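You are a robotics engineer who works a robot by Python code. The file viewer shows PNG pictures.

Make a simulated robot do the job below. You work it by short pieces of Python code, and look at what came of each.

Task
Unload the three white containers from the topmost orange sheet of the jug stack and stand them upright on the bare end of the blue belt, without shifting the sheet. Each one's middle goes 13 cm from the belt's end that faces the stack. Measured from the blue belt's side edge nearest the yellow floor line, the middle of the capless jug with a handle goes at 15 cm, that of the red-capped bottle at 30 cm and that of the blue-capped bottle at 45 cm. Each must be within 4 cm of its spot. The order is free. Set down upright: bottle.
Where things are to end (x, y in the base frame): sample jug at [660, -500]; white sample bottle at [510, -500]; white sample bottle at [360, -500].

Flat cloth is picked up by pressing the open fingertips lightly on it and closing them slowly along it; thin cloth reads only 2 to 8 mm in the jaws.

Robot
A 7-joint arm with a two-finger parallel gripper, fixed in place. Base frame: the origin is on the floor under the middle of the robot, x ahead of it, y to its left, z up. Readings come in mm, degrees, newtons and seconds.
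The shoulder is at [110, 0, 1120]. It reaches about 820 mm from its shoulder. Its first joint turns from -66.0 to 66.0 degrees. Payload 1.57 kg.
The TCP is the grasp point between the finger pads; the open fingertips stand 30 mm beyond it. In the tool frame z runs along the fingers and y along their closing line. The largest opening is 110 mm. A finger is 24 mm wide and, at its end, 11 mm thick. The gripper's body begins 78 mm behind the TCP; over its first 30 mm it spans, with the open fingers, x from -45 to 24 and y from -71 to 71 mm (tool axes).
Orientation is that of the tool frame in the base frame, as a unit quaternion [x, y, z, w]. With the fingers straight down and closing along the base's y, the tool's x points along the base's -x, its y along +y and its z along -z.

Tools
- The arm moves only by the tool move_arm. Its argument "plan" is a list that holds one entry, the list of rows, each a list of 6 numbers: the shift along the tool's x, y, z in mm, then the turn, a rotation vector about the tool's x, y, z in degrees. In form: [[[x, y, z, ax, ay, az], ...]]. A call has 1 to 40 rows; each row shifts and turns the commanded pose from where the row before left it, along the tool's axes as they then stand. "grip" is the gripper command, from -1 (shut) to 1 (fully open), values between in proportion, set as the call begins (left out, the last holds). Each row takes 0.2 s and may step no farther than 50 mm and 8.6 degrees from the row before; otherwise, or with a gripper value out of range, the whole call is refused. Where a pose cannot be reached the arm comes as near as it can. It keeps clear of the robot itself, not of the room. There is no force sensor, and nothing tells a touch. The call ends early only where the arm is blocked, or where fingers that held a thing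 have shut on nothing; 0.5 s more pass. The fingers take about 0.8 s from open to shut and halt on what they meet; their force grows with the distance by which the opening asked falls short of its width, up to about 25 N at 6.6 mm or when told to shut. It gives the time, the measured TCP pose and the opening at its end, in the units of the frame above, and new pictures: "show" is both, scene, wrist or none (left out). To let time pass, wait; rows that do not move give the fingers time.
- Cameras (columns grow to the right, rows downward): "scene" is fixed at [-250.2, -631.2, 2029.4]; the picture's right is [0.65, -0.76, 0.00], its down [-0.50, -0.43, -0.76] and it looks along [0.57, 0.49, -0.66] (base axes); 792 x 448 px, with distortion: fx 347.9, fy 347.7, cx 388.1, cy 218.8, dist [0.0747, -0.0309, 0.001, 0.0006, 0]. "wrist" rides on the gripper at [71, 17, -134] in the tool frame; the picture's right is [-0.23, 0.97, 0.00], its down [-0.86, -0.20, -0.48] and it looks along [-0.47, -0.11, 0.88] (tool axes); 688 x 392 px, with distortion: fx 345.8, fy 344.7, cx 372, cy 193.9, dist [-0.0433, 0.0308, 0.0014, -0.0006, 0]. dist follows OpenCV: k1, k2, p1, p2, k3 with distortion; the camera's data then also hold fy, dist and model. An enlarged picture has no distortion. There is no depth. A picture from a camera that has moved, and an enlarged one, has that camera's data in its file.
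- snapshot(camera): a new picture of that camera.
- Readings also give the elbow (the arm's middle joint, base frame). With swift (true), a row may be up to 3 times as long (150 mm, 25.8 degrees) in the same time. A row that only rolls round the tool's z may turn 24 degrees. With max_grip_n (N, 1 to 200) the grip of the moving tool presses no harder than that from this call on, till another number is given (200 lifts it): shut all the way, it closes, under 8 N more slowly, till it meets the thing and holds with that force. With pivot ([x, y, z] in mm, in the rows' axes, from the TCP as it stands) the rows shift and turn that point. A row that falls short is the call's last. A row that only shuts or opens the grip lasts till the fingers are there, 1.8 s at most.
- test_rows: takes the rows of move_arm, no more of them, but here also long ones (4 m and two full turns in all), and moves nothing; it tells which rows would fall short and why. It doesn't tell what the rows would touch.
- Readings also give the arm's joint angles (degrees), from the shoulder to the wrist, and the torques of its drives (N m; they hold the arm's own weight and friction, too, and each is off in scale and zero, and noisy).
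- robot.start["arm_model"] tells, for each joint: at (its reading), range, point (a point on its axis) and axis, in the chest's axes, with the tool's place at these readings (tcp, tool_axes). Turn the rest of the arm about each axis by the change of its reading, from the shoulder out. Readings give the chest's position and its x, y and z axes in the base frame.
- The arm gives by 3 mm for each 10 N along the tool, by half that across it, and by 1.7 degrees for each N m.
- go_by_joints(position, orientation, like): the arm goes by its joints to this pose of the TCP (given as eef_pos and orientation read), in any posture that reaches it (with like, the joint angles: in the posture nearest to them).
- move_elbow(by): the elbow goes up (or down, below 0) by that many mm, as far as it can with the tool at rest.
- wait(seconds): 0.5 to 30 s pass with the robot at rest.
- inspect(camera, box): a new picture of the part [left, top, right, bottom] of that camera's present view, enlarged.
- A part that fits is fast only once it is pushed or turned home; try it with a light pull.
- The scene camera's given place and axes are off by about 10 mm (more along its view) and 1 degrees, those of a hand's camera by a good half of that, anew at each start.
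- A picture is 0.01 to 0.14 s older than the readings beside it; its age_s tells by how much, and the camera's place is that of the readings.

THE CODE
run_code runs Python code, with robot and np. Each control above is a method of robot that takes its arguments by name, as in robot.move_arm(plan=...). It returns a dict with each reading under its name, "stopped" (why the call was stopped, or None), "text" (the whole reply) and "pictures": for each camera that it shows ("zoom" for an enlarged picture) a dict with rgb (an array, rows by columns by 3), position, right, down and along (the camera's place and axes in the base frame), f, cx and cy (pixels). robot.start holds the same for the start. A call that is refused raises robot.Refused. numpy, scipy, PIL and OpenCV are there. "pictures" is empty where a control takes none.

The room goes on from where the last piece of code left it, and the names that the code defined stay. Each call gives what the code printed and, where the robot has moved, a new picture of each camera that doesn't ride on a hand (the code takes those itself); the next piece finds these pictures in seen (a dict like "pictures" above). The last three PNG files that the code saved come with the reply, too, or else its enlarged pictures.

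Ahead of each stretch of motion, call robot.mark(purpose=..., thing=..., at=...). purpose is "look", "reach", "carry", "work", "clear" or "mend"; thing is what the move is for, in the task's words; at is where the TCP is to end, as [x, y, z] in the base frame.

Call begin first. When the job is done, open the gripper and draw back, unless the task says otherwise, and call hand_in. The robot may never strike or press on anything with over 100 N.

Request:
begin()

```text
The code runs in /workdir/runs/start0.
t: 0.0
eef_pos: [350.0, 50.3, 1324.0]
orientation: [0.0, 1.0, 0.0, 0.0]
opening: 109.9
joint angles: [-9.4, -1.1, 13.0, 72.0, 0.3, 109.1, 22.5]
joint torques: [0.68, -3.85, -0.06, -3.28, -0.51, -0.01, 0.09]
elbow: [126.7, 9.0, 1454.1]
chest position: [109.3, -0.3, 1120.0]
chest axes: [[1.0, 0.0, 0.0], [0.0, 1.0, 0.0], [0.0, 0.0, 1.0]]
at 0 s; pictures: scene
```

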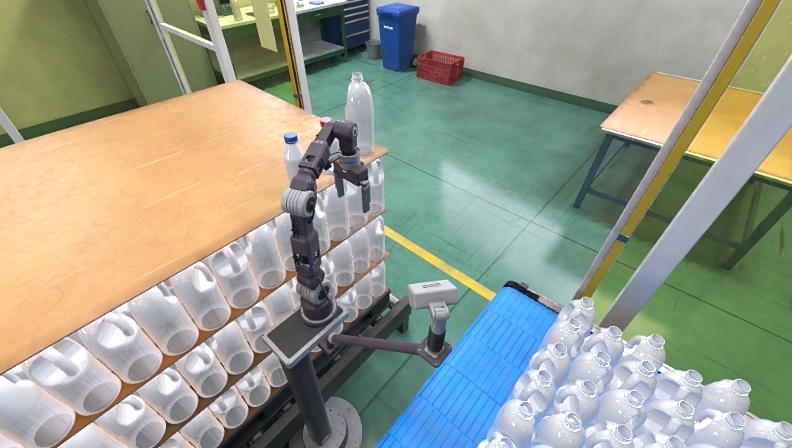

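```python
import numpy as np, json
from PIL import Image
s=robot.start
print({k:v for k,v in s.items() if k not in('pictures',)})
for k,p in s['pictures'].items():
    print(k,{a:b for a,b in p.items() if a!='rgb'})
w=robot.snapshot(camera='wrist')
p=w['pictures']['wrist']; print({a:b for a,b in p.items() if a!='rgb'})
W0=p
Image.fromarray(p['rgb']).resize((1376,784),Image.LANCZOS).save('w0.png')
z1=robot.inspect(camera='scene',box=[260,55,420,225])
Z1=z1['pictures']['zoom']
Image.fromarray(Z1['rgb']).save('z1.png')
print({a:b for a,b in Z1.items() if a!='rgb'},Z1['rgb'].shape)
z2=robot.inspect(camera='scene',box=[350,250,650,448])
Z2=z2['pictures']['zoom']
Image.fromarray(Z2['rgb']).save('z2.png')
print({a:b for a,b in Z2.items() if a!='rgb'},Z2['rgb'].shape)
```

```text
{'stopped': None, 'text': 't: 0.0\neef_pos: [350.0, 50.3, 1324.0]\norientation: [0.0, 1.0, 0.0, 0.0]\nopening: 109.9\njoint angles: [-9.4, -1.1, 13.0, 72.0, 0.3, 109.1, 22.5]\njoint torques: [0.68, -3.85, -0.06, -3.28, -0.51, -0.01, 0.09]\nelbow: [126.7, 9.0, 1454.1]\nchest position: [109.3, -0.3, 1120.0]\nchest axes: [[1.0, 0.0, 0.0], [0.0, 1.0, 0.0], [0.0, 0.0, 1.0]]', 't': 0.0, 'eef_pos': [350.0, 50.3, 1324.0], 'orientation': [0.0, 1.0, 0.0, 0.0], 'opening': 109.9, 'joint angles': [-9.4, -1.1, 13.0, 72.0, 0.3, 109.1, 22.5], 'joint torques': [0.68, -3.85, -0.06, -3.28, -0.51, -0.01, 0.09], 'elbow': [126.7, 9.0, 1454.1], 'chest position': [109.3, -0.3, 1120.0], 'chest axes': [[1.0, 0.0, 0.0], [0.0, 1.0, 0.0], [0.0, 0.0, 1.0]], 'arm_model': {'at': [-9.39, -1.13, 13.01, 72.0, 0.26, 109.09, 22.49], 'range': [[-64.0, 64.0], [-84.0, 118.0], [-147.0, 147.0], [2.0, 147.0], [-164.0, 164.0], [-115.0, 115.0], [-172.0, 172.0]], 'point': [[0.0, 0.0, -114.0], [0.0, 0.0, 0.0], [-2.0, -0.3, 100.9], [18.4, 9.2, 336.9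], [78.2, 34.1, 387.8], [240.6, 51.1, 442.0], [240.6, 51.1, 378.0]], 'axis': [[0.0, 0.0, -1.0], [-0.1631, 0.9866, 0.0], [-0.0194, -0.0032, 0.9998], [-0.3811, 0.9245, -0.0044], [0.8731, 0.3614, 0.3272], [-0.3825, 0.924, -0.0001], [0.0001, -0.0001, -1.0]], 'slides': [False, False, False, False, False, False, False], 'tcp': [240.6, 51.1, 205.0], 'tool_axes': [[-1.0, 0.0, -0.0001], [0.0, 1.0, -0.0001], [0.0001, -0.0001, -1.0]]}}
scene {'position': array([-250.2, -631.2, 2029.4]), 'right': array([ 0.6506, -0.7595,  0.    ]), 'down': array([-0.4978, -0.4264, -0.7552]), 'along': array([ 0.5736,  0.4913, -0.6555]), 'f': 347.9, 'cx': 388.1, 'cy': 218.8, 'fy': 347.7, 'dist': array([ 0.0747, -0.0309,  0.001 ,  0.0006,  0.    ]), 'model': 'radial', 'age_s': 0.123}
wrist {'position': array([ 278.6,   67.5, 1457.8]), 'right': array([ 2.264e-01,  9.740e-01, -1.000e-04]), 'down': array([ 0.8547, -0.1987,  0.4796]), 'along': array([ 0.4671, -0.1087, -0.8775]), 'f': 345.8, 'cx': 372.0, 'cy': 193.9, 'fy': 344.7, 'dist': array([-0.0433,  0.0308,  0.0014, -0.0006,  0.    ]), 'model': 'radial', 'age_s': 0.138}
{'position': array([ 278.6,   67.5, 1457.8]), 'right': array([ 2.264e-01,  9.740e-01, -1.000e-04]), 'down': array([ 0.8547, -0.1987,  0.4796]), 'along': array([ 0.4671, -0.1087, -0.8775]), 'f': 345.8, 'cx': 372.0, 'cy': 193.9, 'fy': 344.7, 'dist': array([-0.0433,  0.0308,  0.0014, -0.0006,  0.    ]), 'model': 'radial', 'age_s': 0.138}
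{'position': array([-250.2, -631.2, 2029.4]), 'right': array([ 0.6506, -0.7595,  0.    ]), 'down': array([-0.4978, -0.4264, -0.7552]), 'along': array([ 0.5736,  0.4913, -0.6555]), 'f': 926.8, 'cx': 522.5, 'cy': 430.6, 'age_s': 0.123} (447, 792, 3)
{'position': array([-250.2, -631.2, 2029.4]), 'right': array([ 0.6506, -0.7595,  0.    ]), 'down': array([-0.4978, -0.4264, -0.7552]), 'along': array([ 0.5736,  0.4913, -0.6555]), 'f': 805.9, 'cx': 146.2, 'cy': -69.7, 'age_s': 0.123} (447, 792, 3)
at 0 s; pictures: w0.png, z1.png, z2.png
```

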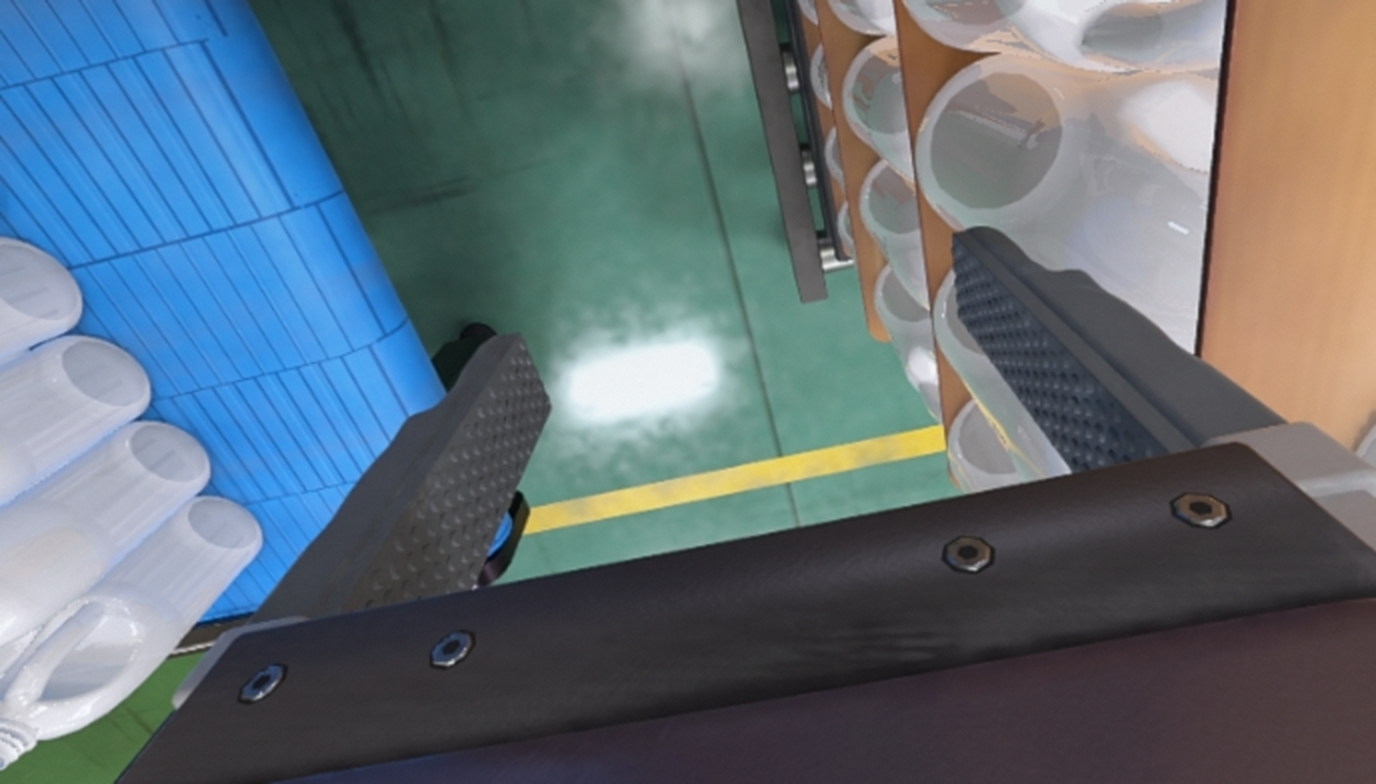

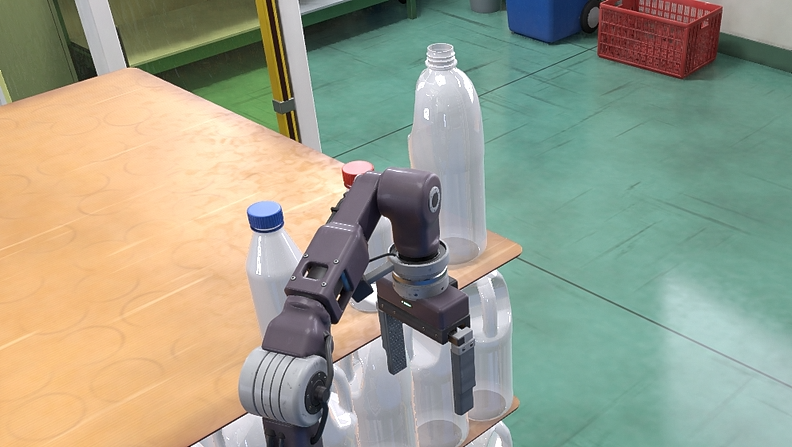

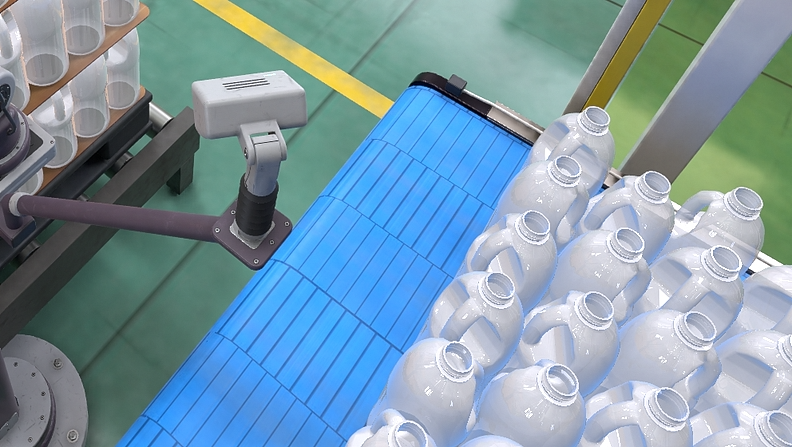

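```python
import cv2
from scipy.spatial.transform import Rotation as Rot
def ray(p,u,v):
    if 'dist' in p and p.get('dist') is not None:
        K=np.array([[p['f'],0,p['cx']],[0,p.get('fy',p['f']),p['cy']],[0,0,1.]])
        x,y=cv2.undistortPointsIter(np.array([[[u,v]]],float),K,np.array(p['dist'],float),None,None,(3,100,1e-9))[0,0]
    else:
        x=(u-p['cx'])/p['f'];y=(v-p['cy'])/p['f']
    d=x*np.array(p['right'])+y*np.array(p['down'])+np.array(p['along'])
    return np.array(p['position'],float),d/np.linalg.norm(d)
def onplane(p,u,v,val,ax=2):
    o,d=ray(p,u,v);return o+d*(val-o[ax])/d[ax]
def proj(p,X):
    X=np.atleast_2d(np.array(X,float))-p['position']
    c=np.stack([X@p['right'],X@p['down'],X@p['along']],1)
    K=np.array([[p['f'],0,p['cx']],[0,p.get('fy',p['f']),p['cy']],[0,0,1.]])
    d=np.array(p['dist'],float) if 'dist' in p else np.zeros(5)
    return cv2.projectPoints(c,np.zeros(3),np.zeros(3),K,d)[0][:,0]
def tri(*obs):
    A=np.zeros((3,3));b=np.zeros(3);rs=[]
    for p,u,v in obs:
        o,d=ray(p,u,v);M=np.eye(3)-np.outer(d,d);A+=M;b+=M@o;rs.append((o,M))
    X=np.linalg.solve(A,b)
    return X,[round(float(np.linalg.norm(M@(X-o))),1) for o,M in rs]
def zoom(cam,box,name,sc=1):
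    p=robot.inspect(camera=cam,box=box)['pictures']['zoom']
    im=Image.fromarray(p['rgb'])
    if sc!=1: im=im.resize((int(im.width*sc),int(im.height*sc)),Image.LANCZOS)
    im.save(name);print(name,p['f'],p['cx'],p['cy'],p['rgb'].shape);return p
np.set_printoptions(precision=1,suppress=True)
S0=robot.start['pictures']['scene']
Za=zoom('scene',[290,62,422,162],'za.png',2)
Zb=zoom('scene',[260,110,392,215],'zb.png',2)
Zc=zoom('scene',[260,260,480,384],'zc.png',2)
```

```text
za.png 1579.1 540.3 703.2 (447, 792, 3)
zb.png 1490.8 659.5 463.4 (447, 792, 3)
zc.png 1263.3 460.3 -145.8 (447, 792, 3)
at 0 s; pictures: za.png, zb.png, zc.png
```

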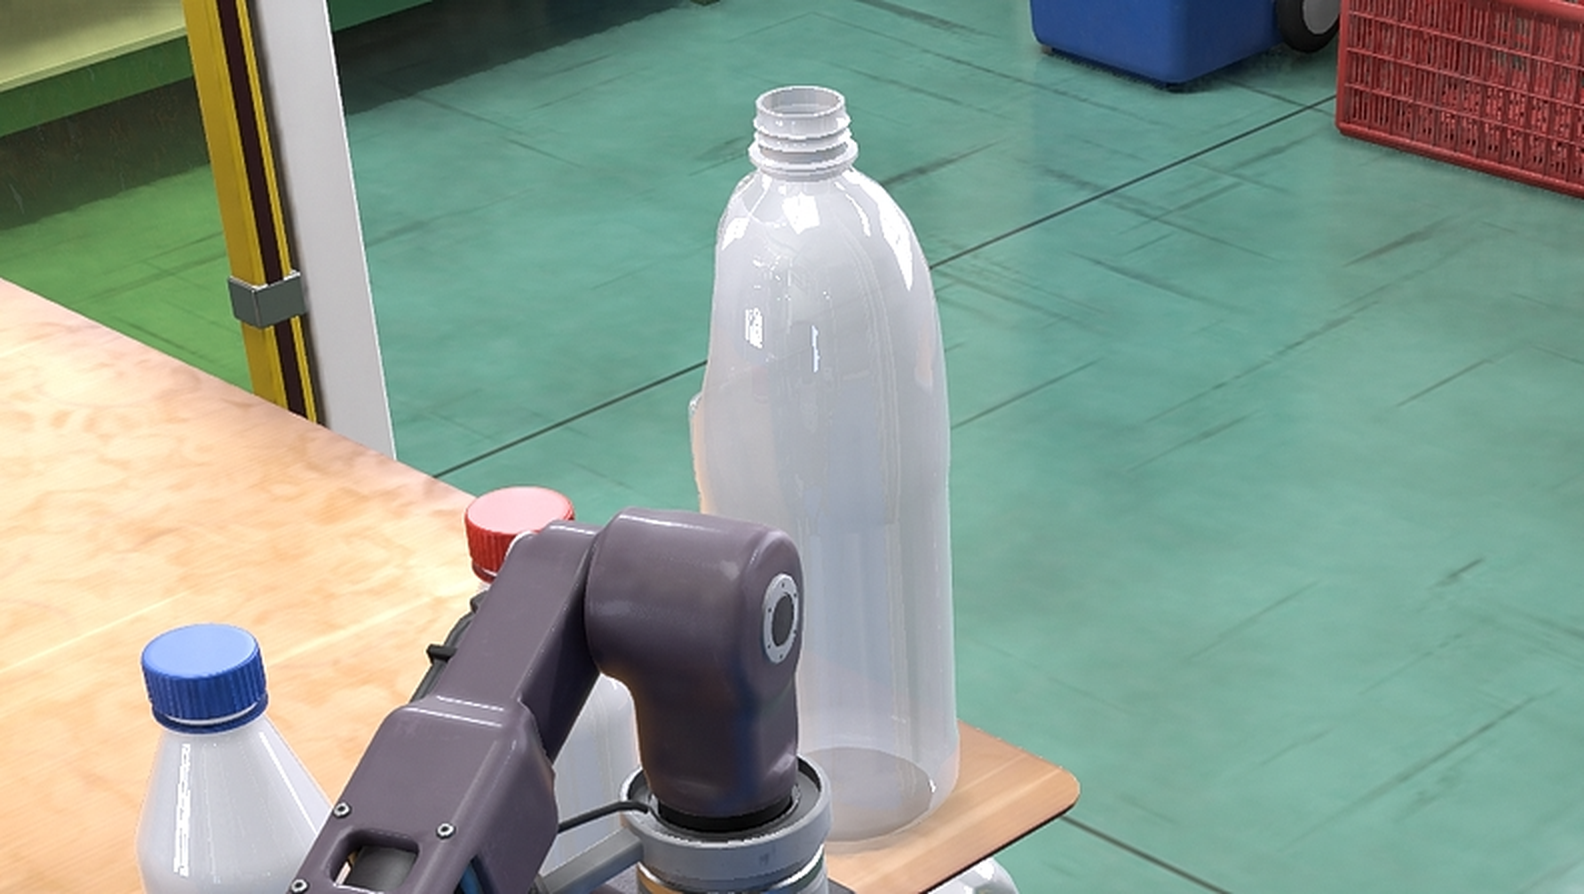

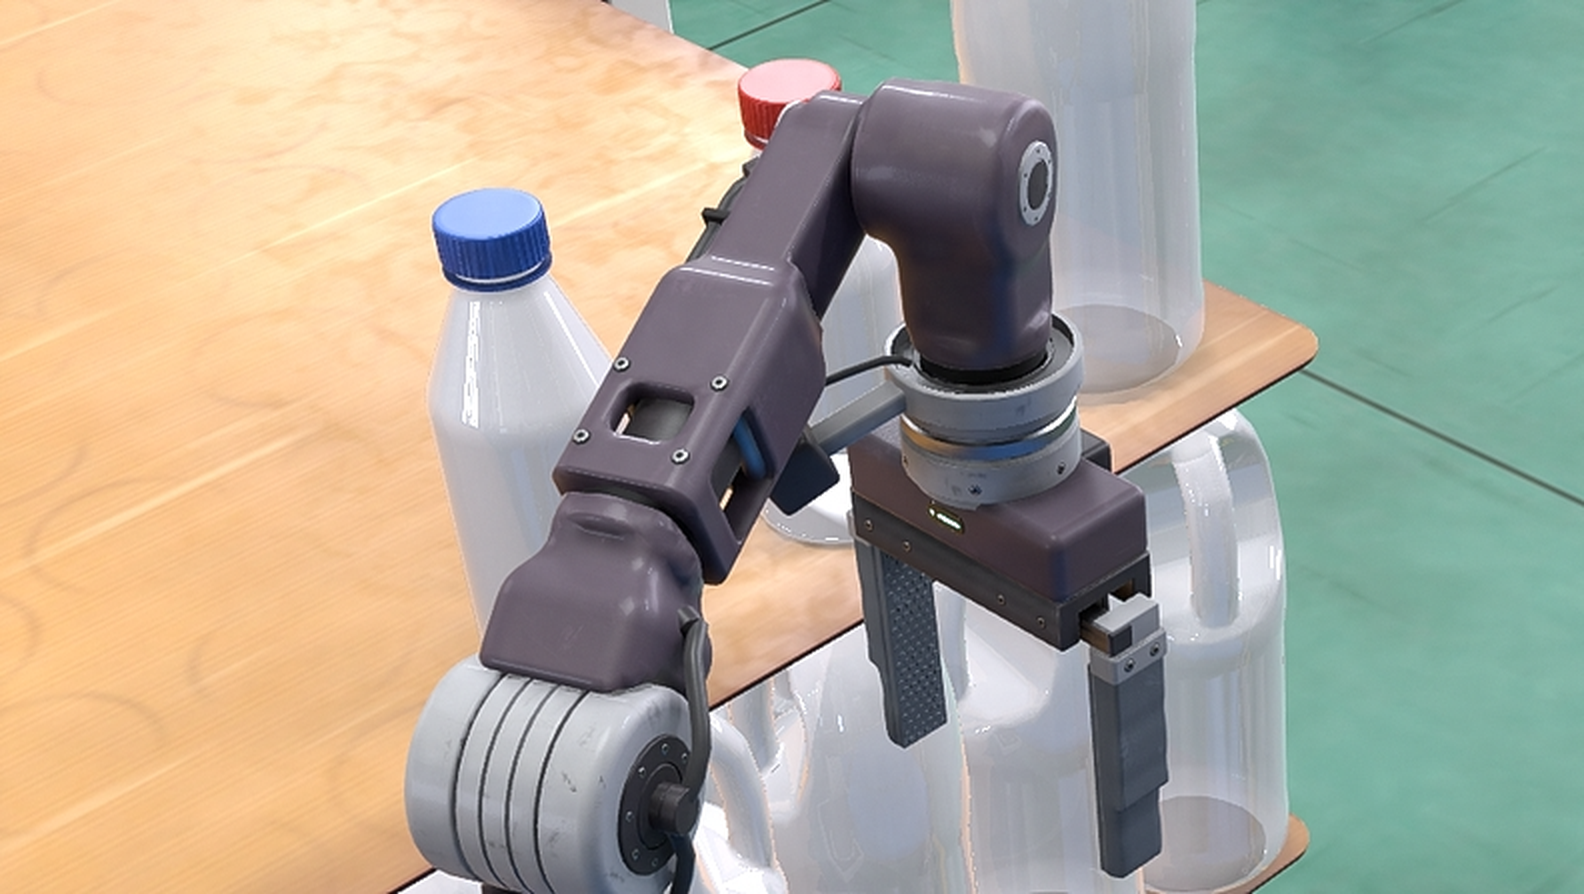

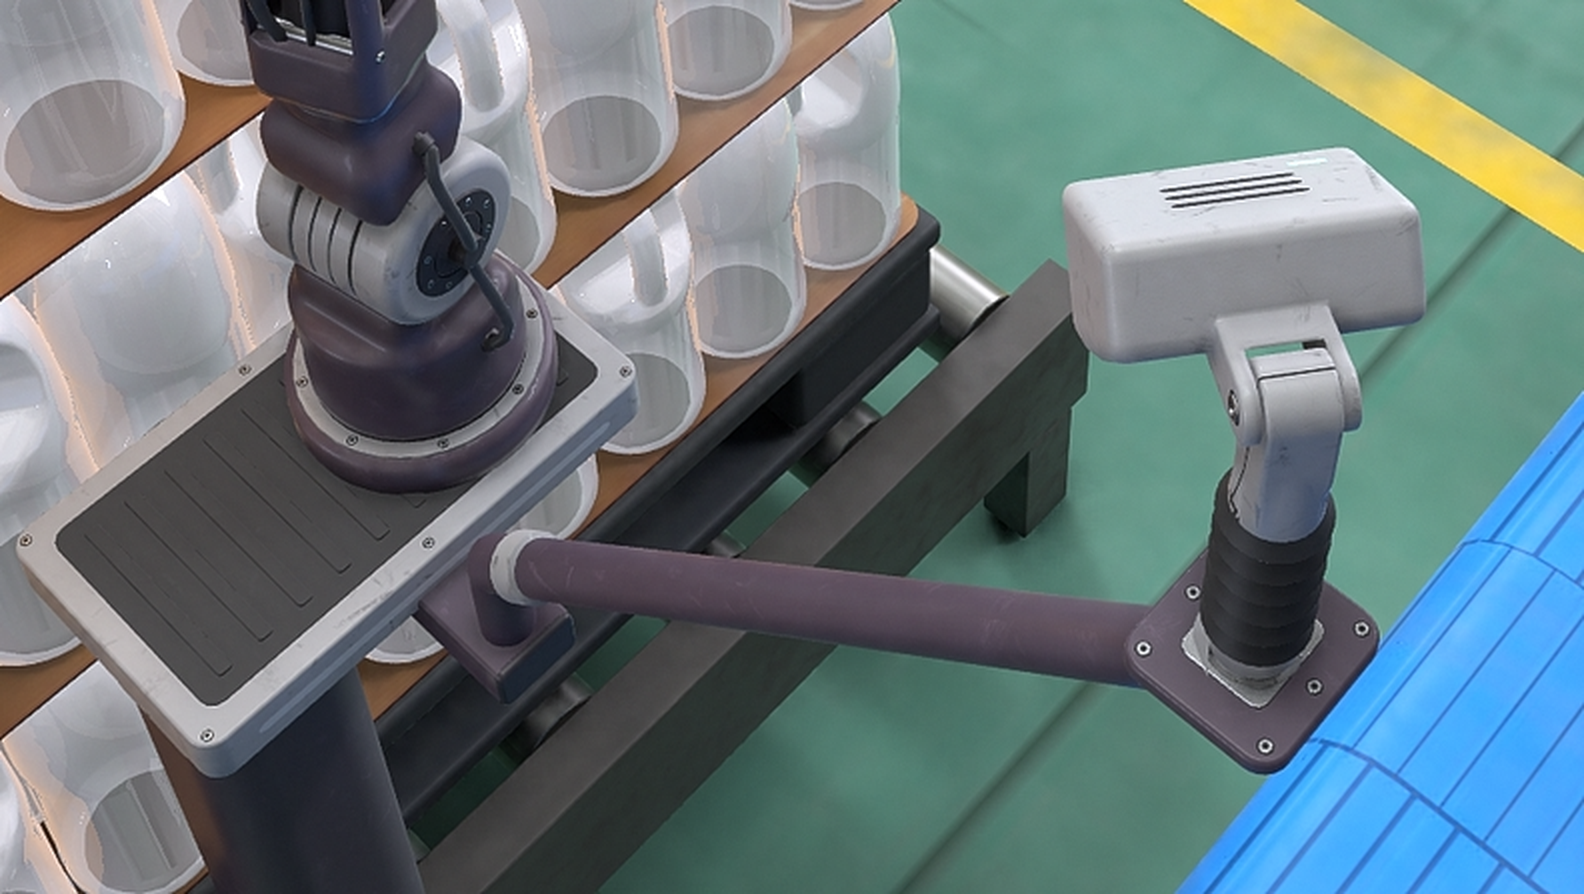

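```python
def h(u,v,sc=2): return ((u+.5)/sc-.5,(v+.5)/sc-.5)
def planeof(p,a,b):
    o,d1=ray(p,*a);_,d2=ray(p,*b);n=np.cross(d1,d2);return o,n/np.linalg.norm(n)
def raypl(p,uv,pl):
    o,d=ray(p,*uv);return o+d*((pl[0]-o)@pl[1])/(d@pl[1])
pl=planeof(W0,h(1230,0),h(1202,355))
for uv in [(1305,366),(710,703),(385,891)]:
    print(raypl(Zb,h(*uv),pl))
print('belt')
for z in (600,650,700,750,800,850):
    print(z,[onplane(Z2,*uv,z) for uv in [(413,85),(370,138),(322,195),(213,332),(142,417)]],'|',[onplane(W0,*h(*uv),z) for uv in [(343,191),(408,320)]])
print(proj(S0,[[350,50,1324],[350,-10,1294],[110,0,1120],[0,0,0]]))
print(proj(Zb,[[350,110.5,1294],[350,-10.5,1294],[126.7,9,1454]])*2+.5)
Zd=zoom('wrist',[0,0,350,392],'zd.png',2)
Ze=zoom('scene',[440,270,620,372],'ze.png',2)
Zf=zoom('scene',[370,345,552,448],'zf.png',2)
```

```text
[ 648.8  147.5 1334.5]
[ 283.3  126.1 1361.3]
[ 133.7  119.3 1369. ]
belt
600 [array([ 988.1, -349. ,  600. ]), array([ 802.3, -344.5,  600. ]), array([ 623.1, -337.6,  600. ]), array([ 275.3, -332.3,  600. ]), array([  96.5, -325.5,  600. ])] | [array([ 350.8, -458.6,  600. ]), array([ 529.1, -457.7,  600. ])]
650 [array([ 944.7, -358.9,  650. ]), array([ 765.5, -354.6,  650. ]), array([ 592.5, -347.9,  650. ]), array([ 257. , -342.7,  650. ]), array([  84.3, -336.2,  650. ])] | [array([ 346.6, -427.9,  650. ]), array([ 514.5, -427.1,  650. ])]
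700 [array([ 901.4, -368.8,  700. ]), array([ 728.7, -364.6,  700. ]), array([ 562. , -358.2,  700. ]), array([ 238.6, -353.2,  700. ]), array([  72.2, -346.9,  700. ])] | [array([ 342.4, -397.3,  700. ]), array([ 499.9, -396.4,  700. ])]
750 [array([ 858.1, -378.7,  750. ]), array([ 691.9, -374.6,  750. ]), array([ 531.4, -368.4,  750. ]), array([ 220.2, -363.6,  750. ]), array([  60.1, -357.6,  750. ])] | [array([ 338.2, -366.6,  750. ]), array([ 485.3, -365.8,  750. ])]
800 [array([ 814.8, -388.5,  800. ]), array([ 655. , -384.6,  800. ]), array([ 500.9, -378.7,  800. ]), array([ 201.8, -374.1,  800. ]), array([  48. , -368.3,  800. ])] | [array([ 334. , -335.9,  800. ]), array([ 470.7, -335.2,  800. ])]
850 [array([ 771.5, -398.4,  850. ]), array([ 618.2, -394.7,  850. ]), array([ 470.4, -389. ,  850. ]), array([ 183.4, -384.6,  850. ]), array([  35.8, -378.9,  850. ])] | [array([ 329.8, -305.3,  850. ]), array([ 456.1, -304.6,  850. ])]
[[349.4 201.6]
 [363.1 216.3]
 [311.  293.8]
 [324.7 447.1]]
[[ 886.7  777.9]
 [1106.2  906. ]
 [ 528.   841.7]]
zd.png 336.8 366.9 192.8 (389, 688, 3)
ze.png 1536.7 -214.9 -219.4 (447, 792, 3)
zf.png 1547.5 79.6 -547.1 (447, 792, 3)
at 0 s; pictures: zd.png, ze.png, zf.png
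```

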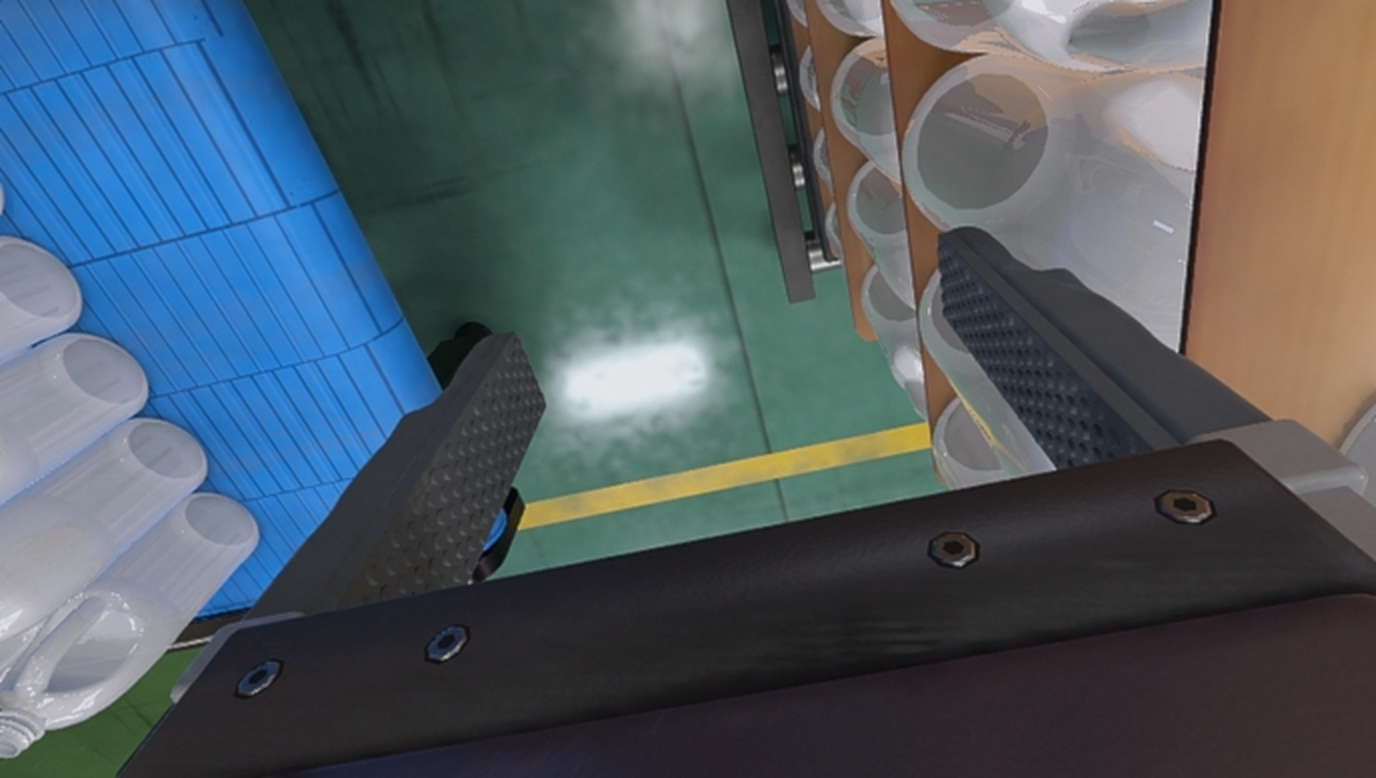

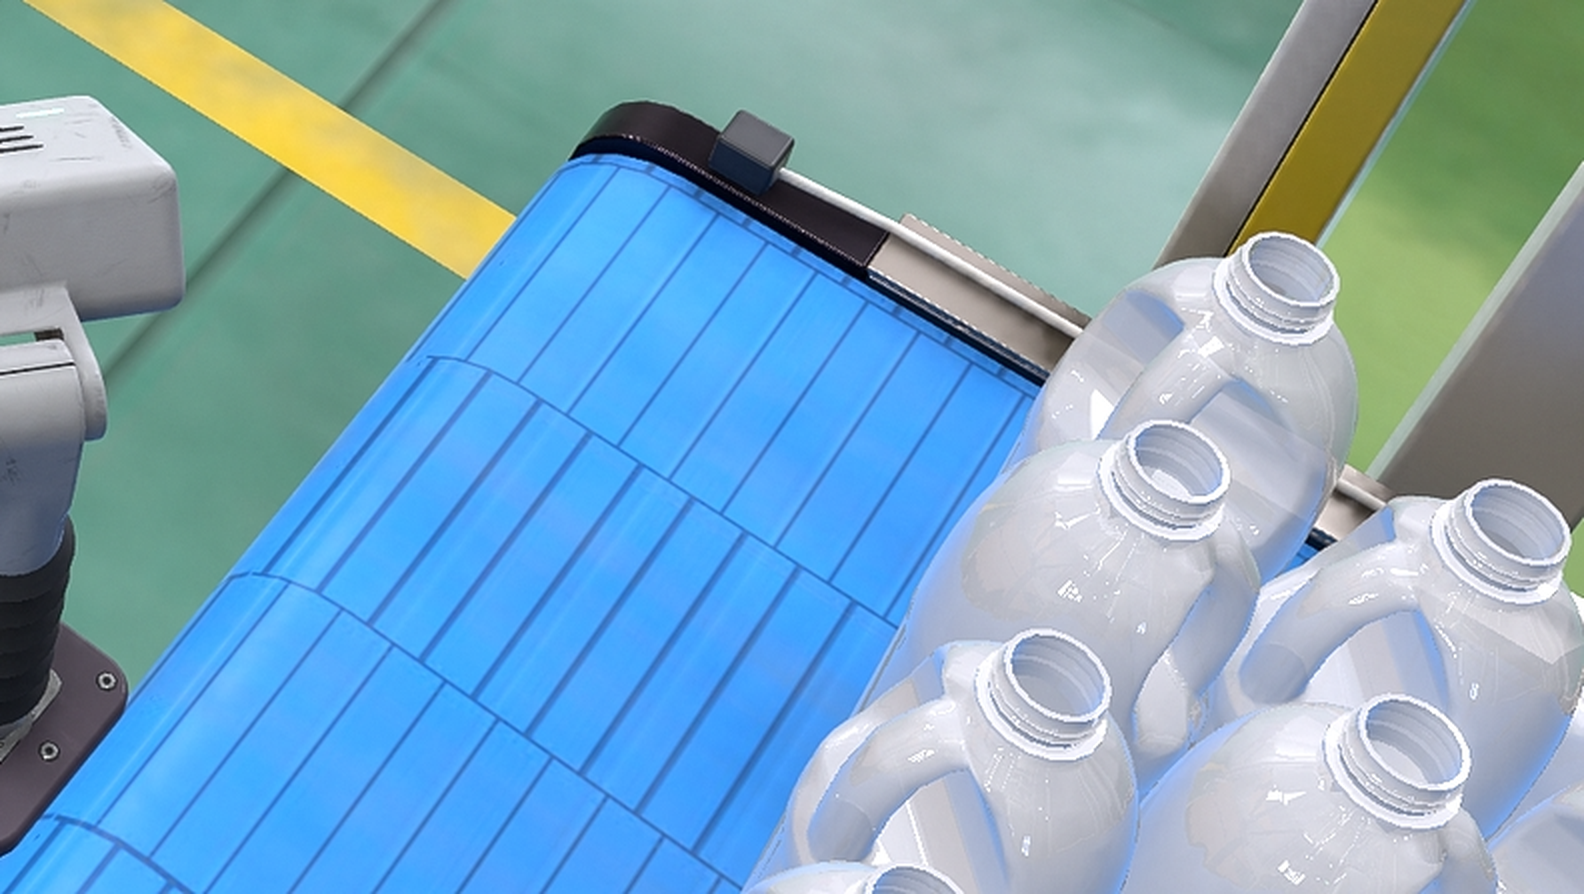

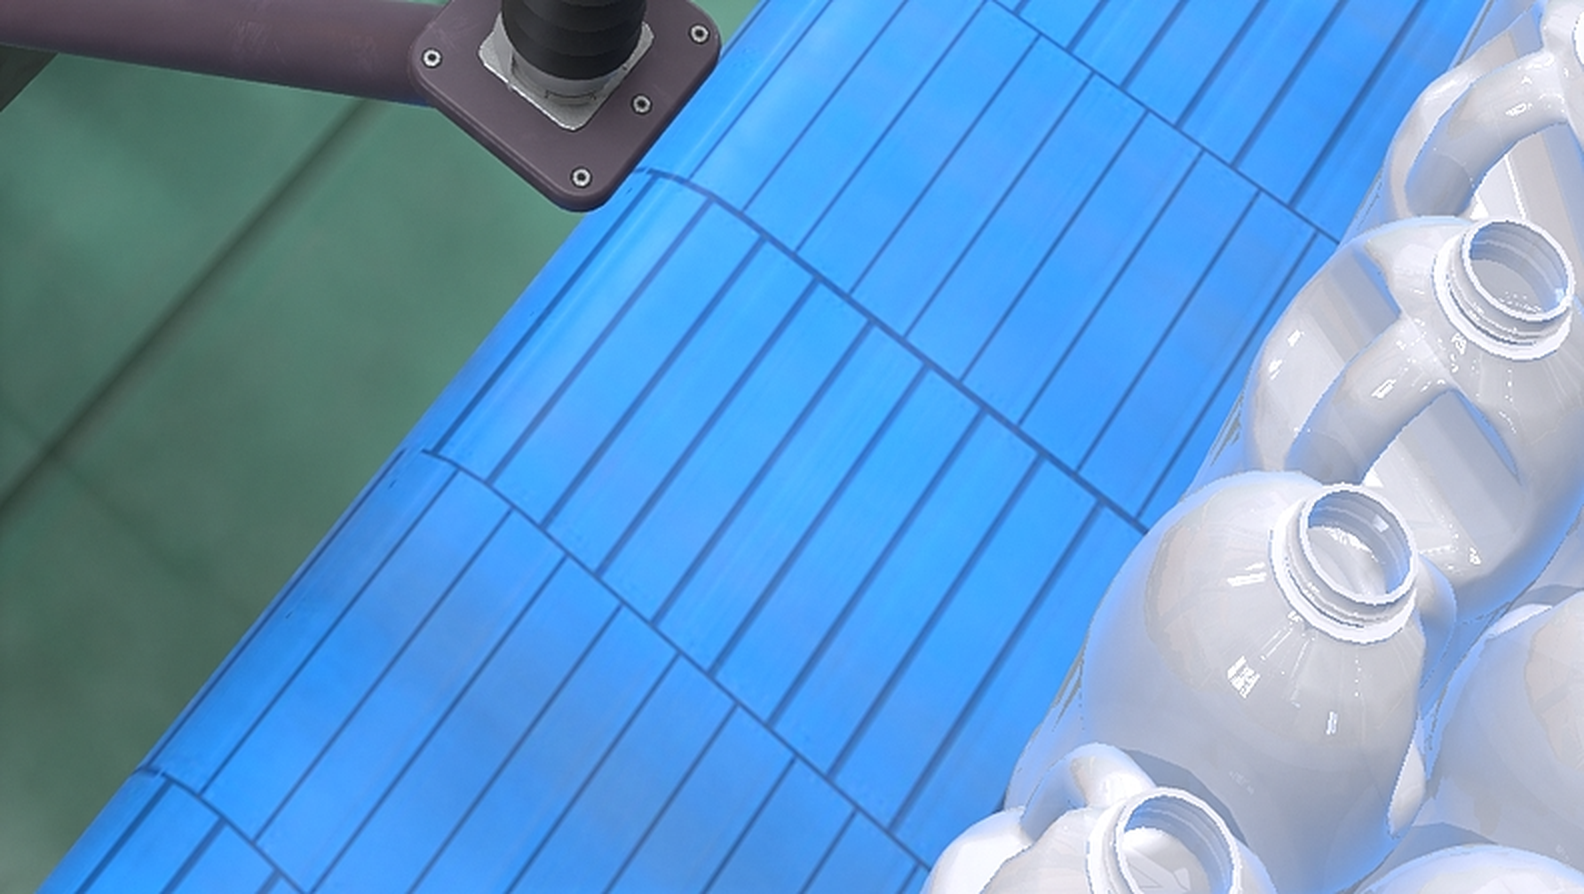

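```python
Zg=zoom('scene',[0,290,200,403],'zg.png',2)
Zh=zoom('scene',[320,130,460,320],'zh.png',2)
Zi=zoom('scene',[300,155,420,223],'zi.png',2)
from scipy.optimize import least_squares
lines=[(Ze,(487,370),(895,627),1),(Ze,(340,608),(720,875),1),(Zf,(995,2),(1337,243),1),(Zf,(708,196),(1145,530),1),(Zf,(490,484),(928,870),1),
(Ze,(120,0),(515,213),1),(Zb,(1305,366),(385,891),0),(Za,(325,0),(397,458),2),(Ze,(1300,0),(1155,265),2),(Za,(0,277),(1060,766),1)]
L=[(planeof(p,h(*a),h(*b))[1],ax) for p,a,b,ax in lines]
n=np.cross(ray(Ze,*h(565,163))[1],ray(Zf,*h(40,893))[1]);L.append((n/np.linalg.norm(n),0))
f=lambda r:[np.degrees(Rot.from_rotvec(r,degrees=True).apply(n)[ax]) for n,ax in L]
r=least_squares(f,[0,0,0]);print(np.round(r.x,2).tolist(),np.round(r.fun,2).tolist(),np.round(f([0,0,0]),2).tolist())
```

```text
zg.png 1405.7 1516.2 -274.0 (447, 792, 3)
zh.png 822.7 391.6 209.2 (447, 792, 3)
zi.png 2288.8 579.4 419.1 (447, 792, 3)
[0.58, 0.03, 1.24] [0.08, 0.47, 0.56, -0.15, 0.62, -2.58, 0.05, -0.07, 0.29, 0.83, 0.05] [0.73, 1.22, 1.31, 0.7, 1.58, -2.0, 0.84, -0.43, -0.29, 1.13, 1.26]
at 0 s; pictures: zg.png, zh.png, zi.png
```

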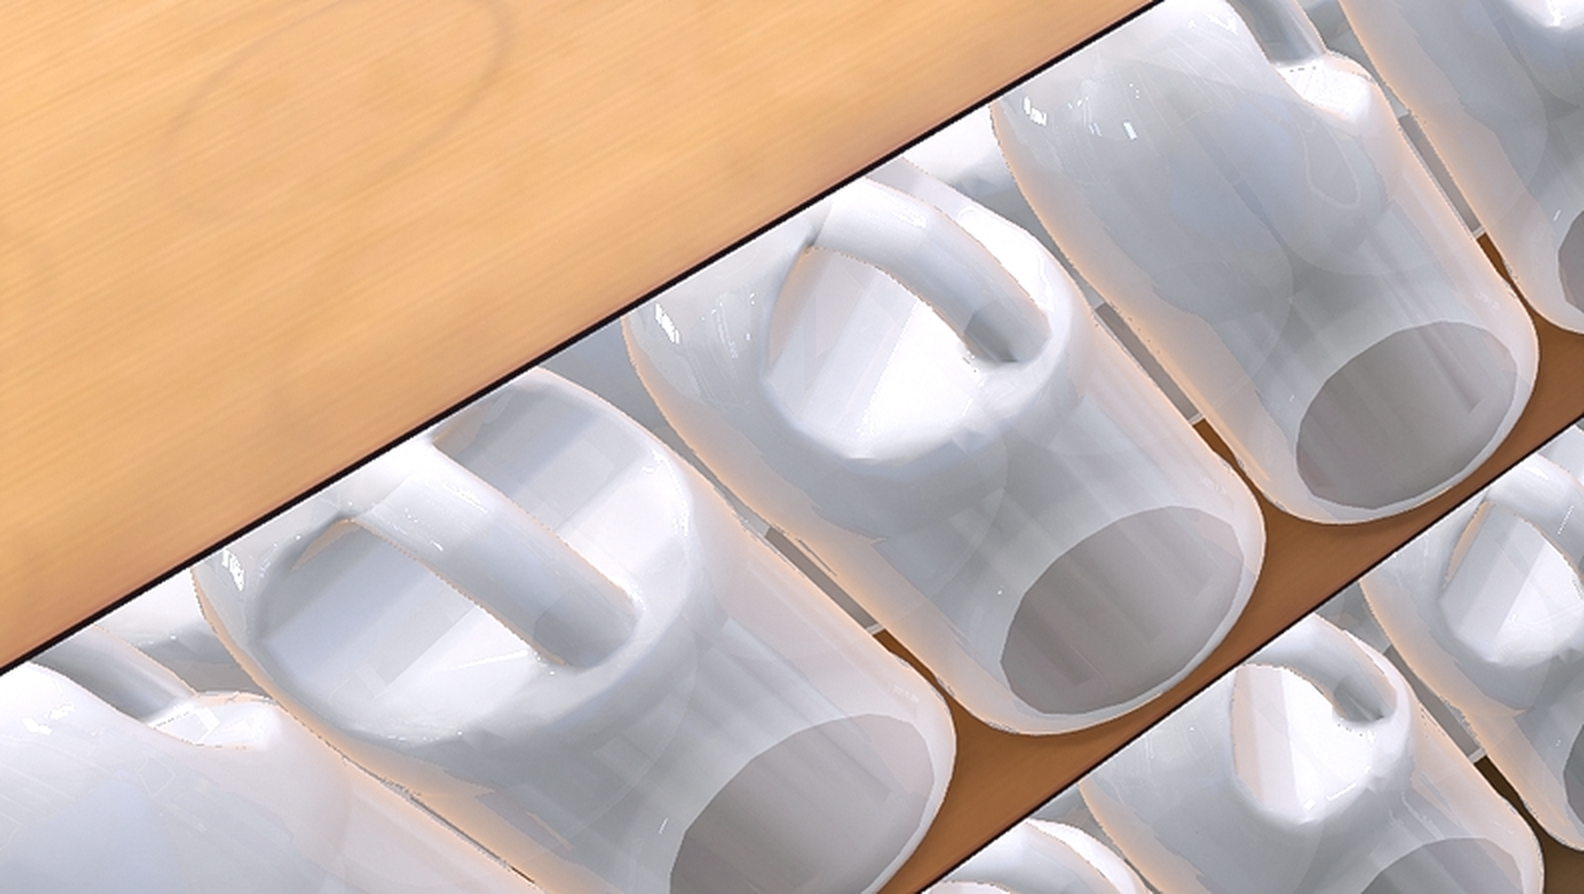

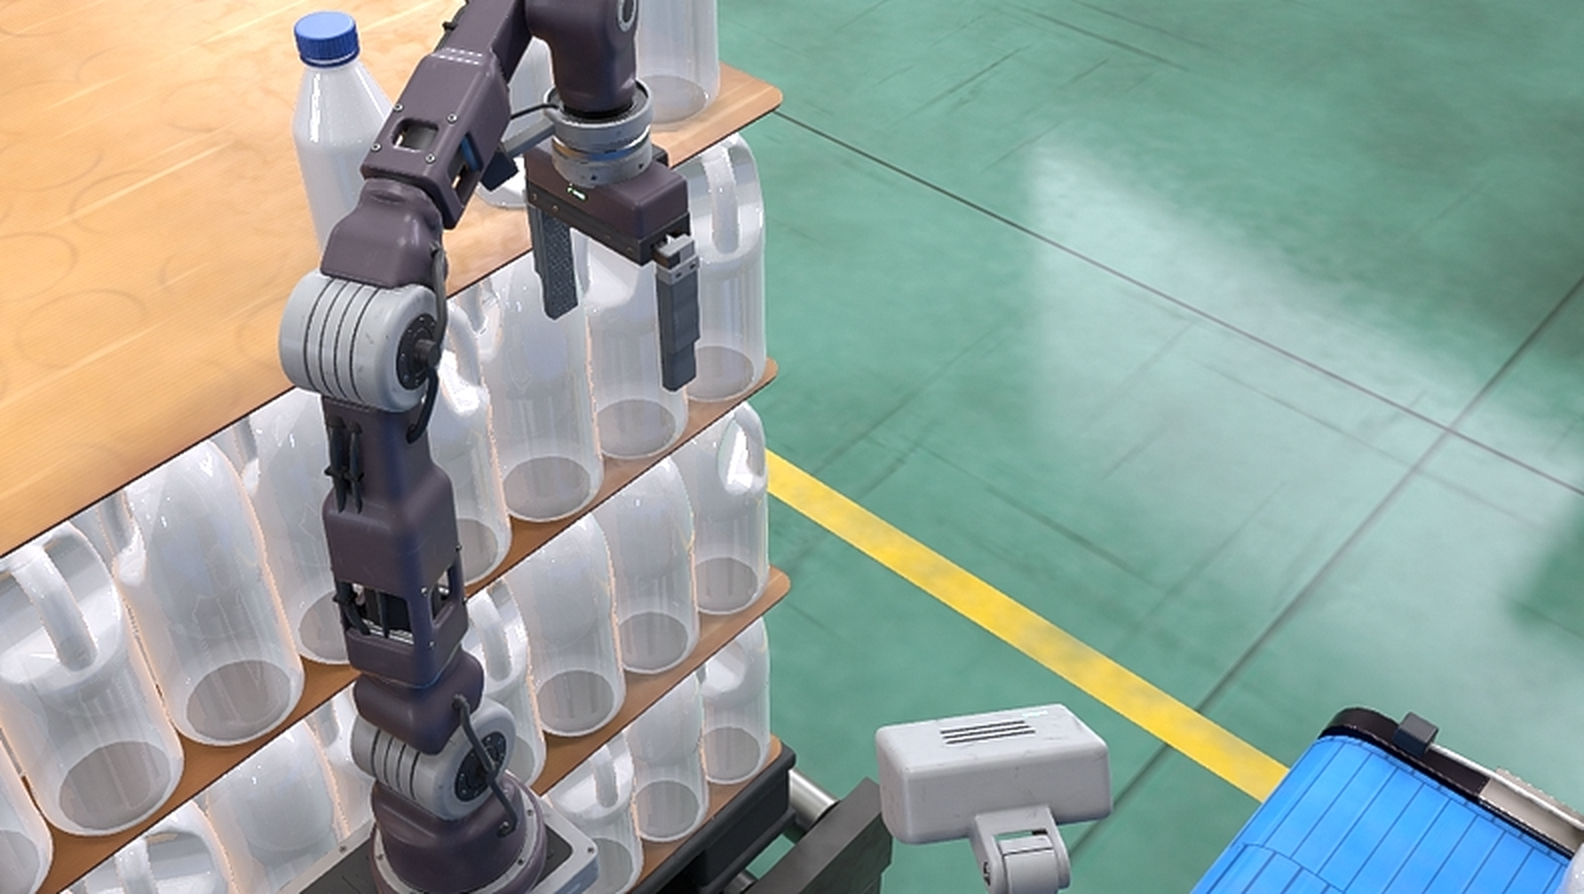

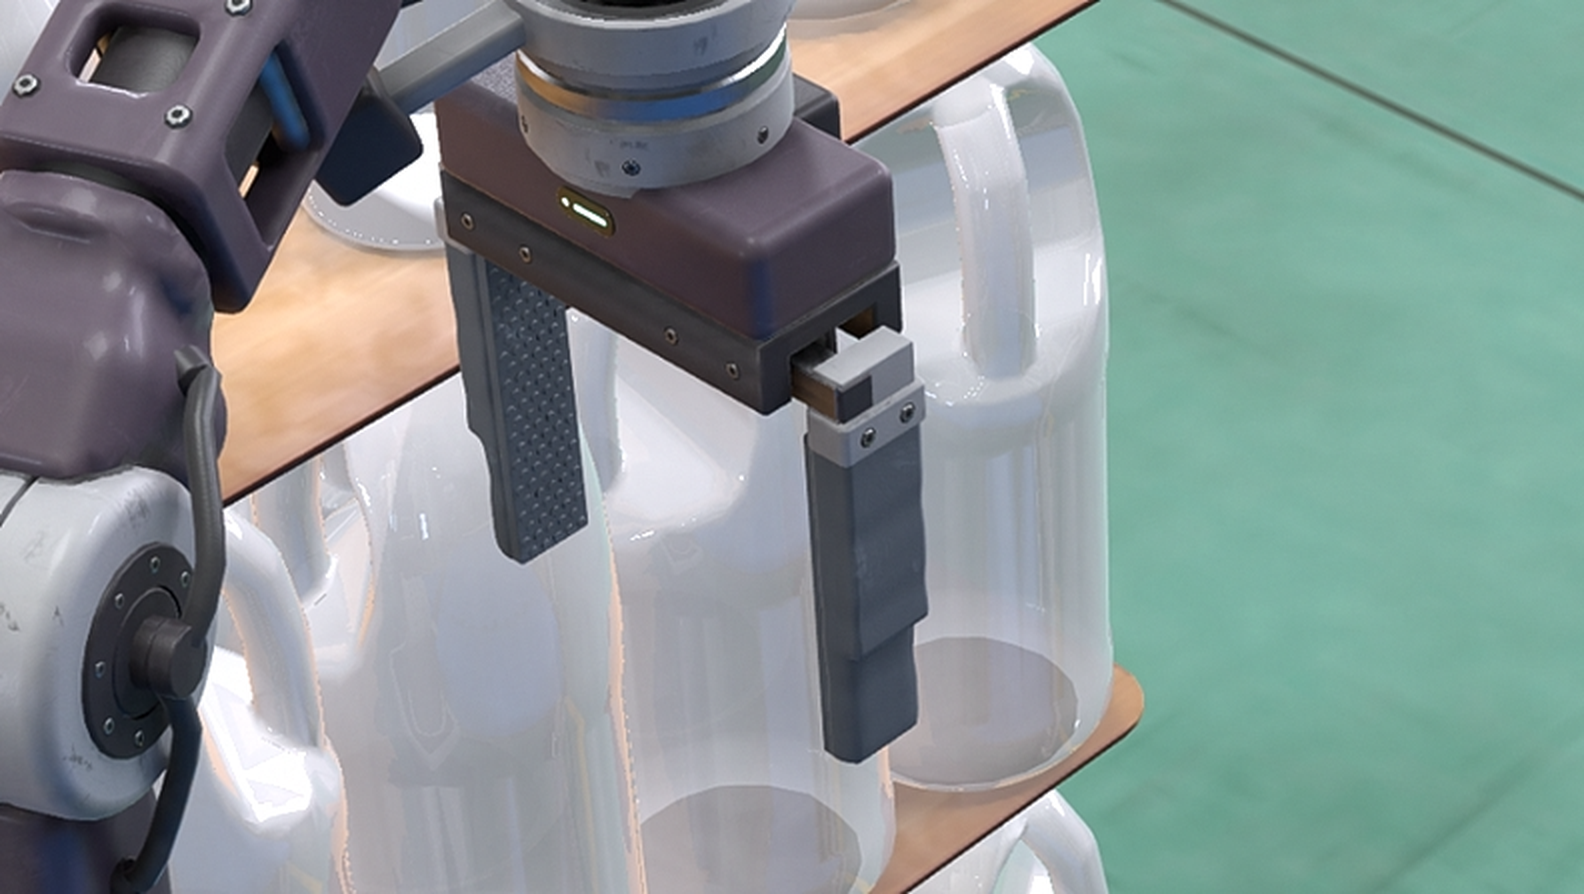

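```python
from scipy.ndimage import map_coordinates,gaussian_filter,gaussian_filter1d
def refine(p,a,b,mode='edge',w=3,n=30,sc=2):
    a=np.array(h(*a,sc));b=np.array(h(*b,sc));im=p['rgb'].astype(float)
    d=(b-a)/np.linalg.norm(b-a);nn=np.array([-d[1],d[0]]);s=np.arange(-w-2,w+2.01,.1);ts=np.linspace(.03,.97,n);of=[]
    for t in ts:
        pr=0
        for e in (-1.5,0,1.5):
            P=a+(b-a)*t+d*e+s[:,None]*nn
            pr=pr+np.stack([map_coordinates(im[...,c],[P[:,1],P[:,0]],order=1,mode='nearest') for c in range(3)],1)
        pr=gaussian_filter1d(pr,6,axis=0)
        g=np.linalg.norm(np.gradient(pr,axis=0),axis=1) if mode=='edge' else -pr.sum(1)
        m=np.abs(s)<=w;of.append(s[m][np.argmax(g[m])])
    of=np.array(of)
    r=least_squares(lambda x:x[0]+x[1]*ts-of,[np.median(of),0],loss='cauchy',f_scale=.3)
    return a+nn*r.x[0],b+nn*r.x.sum(),float(np.median(np.abs(r.fun)))
LO=[] # (name, axis, cam, pic, a, b)
def addl(name,ax,cam,p,a,b,mode,**k):
    A,B,e=refine(p,a,b,mode,**k);LO.append((name,ax,cam,p,A,B));print(name,cam,A*2+.5,B*2+.5,round(e,2))
addl('seam1',1,'s',Ze,(487,370),(895,627),'dark');addl('seam2',1,'s',Ze,(340,608),(720,875),'dark')
addl('seam3',1,'s',Zf,(995,2),(1337,243),'dark');addl('seam4',1,'s',Zf,(730,212),(1145,530),'dark');addl('seam5',1,'s',Zf,(510,502),(928,870),'dark')
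addl('sh0',0,'s',Zg,(0,671),(1160,2),'dark');addl('sh0',0,'s',Zb,(1300,369),(1120,474),'dark')
addl('sh1',0,'s',Zg,(925,888),(1580,423),'dark');addl('sh1',0,'s',Zi,(905,890),(1128,735),'dark')
addl('sh2',0,'s',Zh,(560,787),(780,600),'dark',w=2)
addl('shx',1,'s',Za,(5,280),(465,493),'edge');addl('shx',1,'s',Za,(962,721),(1060,766),'edge')
addl('fj',0,'s',Zh,(1580,280),(1200,705),'dark');addl('fj2',1,'s',Zh,(785,116),(1580,493),'dark')
addl('yfar',1,'s',Zh,(772,450),(1285,768),'edge');addl('ynear',1,'s',Zh,(772,489),(1258,800),'edge')
addl('v1',2,'s',Za,(325,0),(397,458),'edge');addl('v2',2,'s',Ze,(1300,0),(1155,265),'edge')
addl('bend',0,'s',Ze,(560,168),(135,690),'edge');addl('bend',0,'s',Zf,(605,203),(45,887),'edge')
addl('sh0',0,'w',Zd,(1217,2),(1184,350),'dark');addl('sh1',0,'w',Zd,(880,5),(932,470),'edge',w=2);addl('sh2',0,'w',Zd,(806,25),(856,325),'edge',w=2)
addl('fj',0,'w',Zd,(690,120),(772,445),'dark')
addl('yfar',1,'w',Zd,(525,529),(925,448),'edge');addl('ynear',1,'w',Zd,(528,502),(925,422),'edge')
addl('seam4',1,'w',Zd,(2,93),(200,40),'dark');addl('seam3',1,'w',Zd,(78,264),(290,207),'dark');addl('seam2',1,'w',Zd,(155,399),(345,352),'dark');addl('seam1',1,'w',Zd,(245,499),(335,481),'dark')
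```

```text
seam1 s [489.5 366.1] [895.3 626.6] 0.06
seam2 s [341.2 606.4] [720.6 874.2] 0.06
seam3 s [995.6   1.1] [1337.4  242.4] 0.07
seam4 s [732.4 208.8] [1144.5  530.7] 0.1
seam5 s [510. 502.] [928.8 869.1] 0.05
sh0 s [  0.3 671.5] [1158.7   -0.2] 0.03
sh0 s [1299.1  367.4] [1118.7  471.8] 0.06
sh1 s [924.5 887.3] [1576.6  418.2] 0.05
sh1 s [905.6 890.8] [1126.4  732.7] 0.04
sh2 s [557.1 783.6] [778.4 598.1] 0.15
shx s [  5.1 279.8] [465.5 492. ] 0.05
shx s [961.9 721.1] [1059.9  766.3] 0.12
fj s [1581.2  281. ] [1201.8  706.6] 0.05
fj2 s [784.8 116.5] [1580.4  492.1] 0.03
yfar s [771.1 451.5] [1285.8  766.8] 0.03
ynear s [769.8 492.4] [1258.  800.] 0.03
v1 s [325.  -0.] [397. 458.] 0.2
v2 s [1302.     1.1] [1155.4  265.2] 0.2
bend s [558.  166.3] [133.2 688.5] 0.05
bend s [600.2 199.1] [ 40.7 883.5] 0.1
sh0 w [1216.3    1.9] [1182.2  349.8] 0.05
sh1 w [880.4   5. ] [933.5 469.8] 0.1
sh2 w [806.5  24.9] [853.3 325.5] 0.2
fj w [685.4 121.2] [767.5 446.1] 0.05
yfar w [524.9 528.3] [925.  448.1] 0.03
ynear w [528.2 502.8] [925.  421.8] 0.06
seam4 w [ 2. 93.] [199.3  37.4] 0.17
seam3 w [ 78.1 264.3] [290.6 209.2] 0.1
seam2 w [154.5 397.1] [345.1 352.4] 0.18
seam1 w [245.3 500.3] [335.  480.9] 0.24
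at 0 s; pictures: none, as the robot has not moved
```

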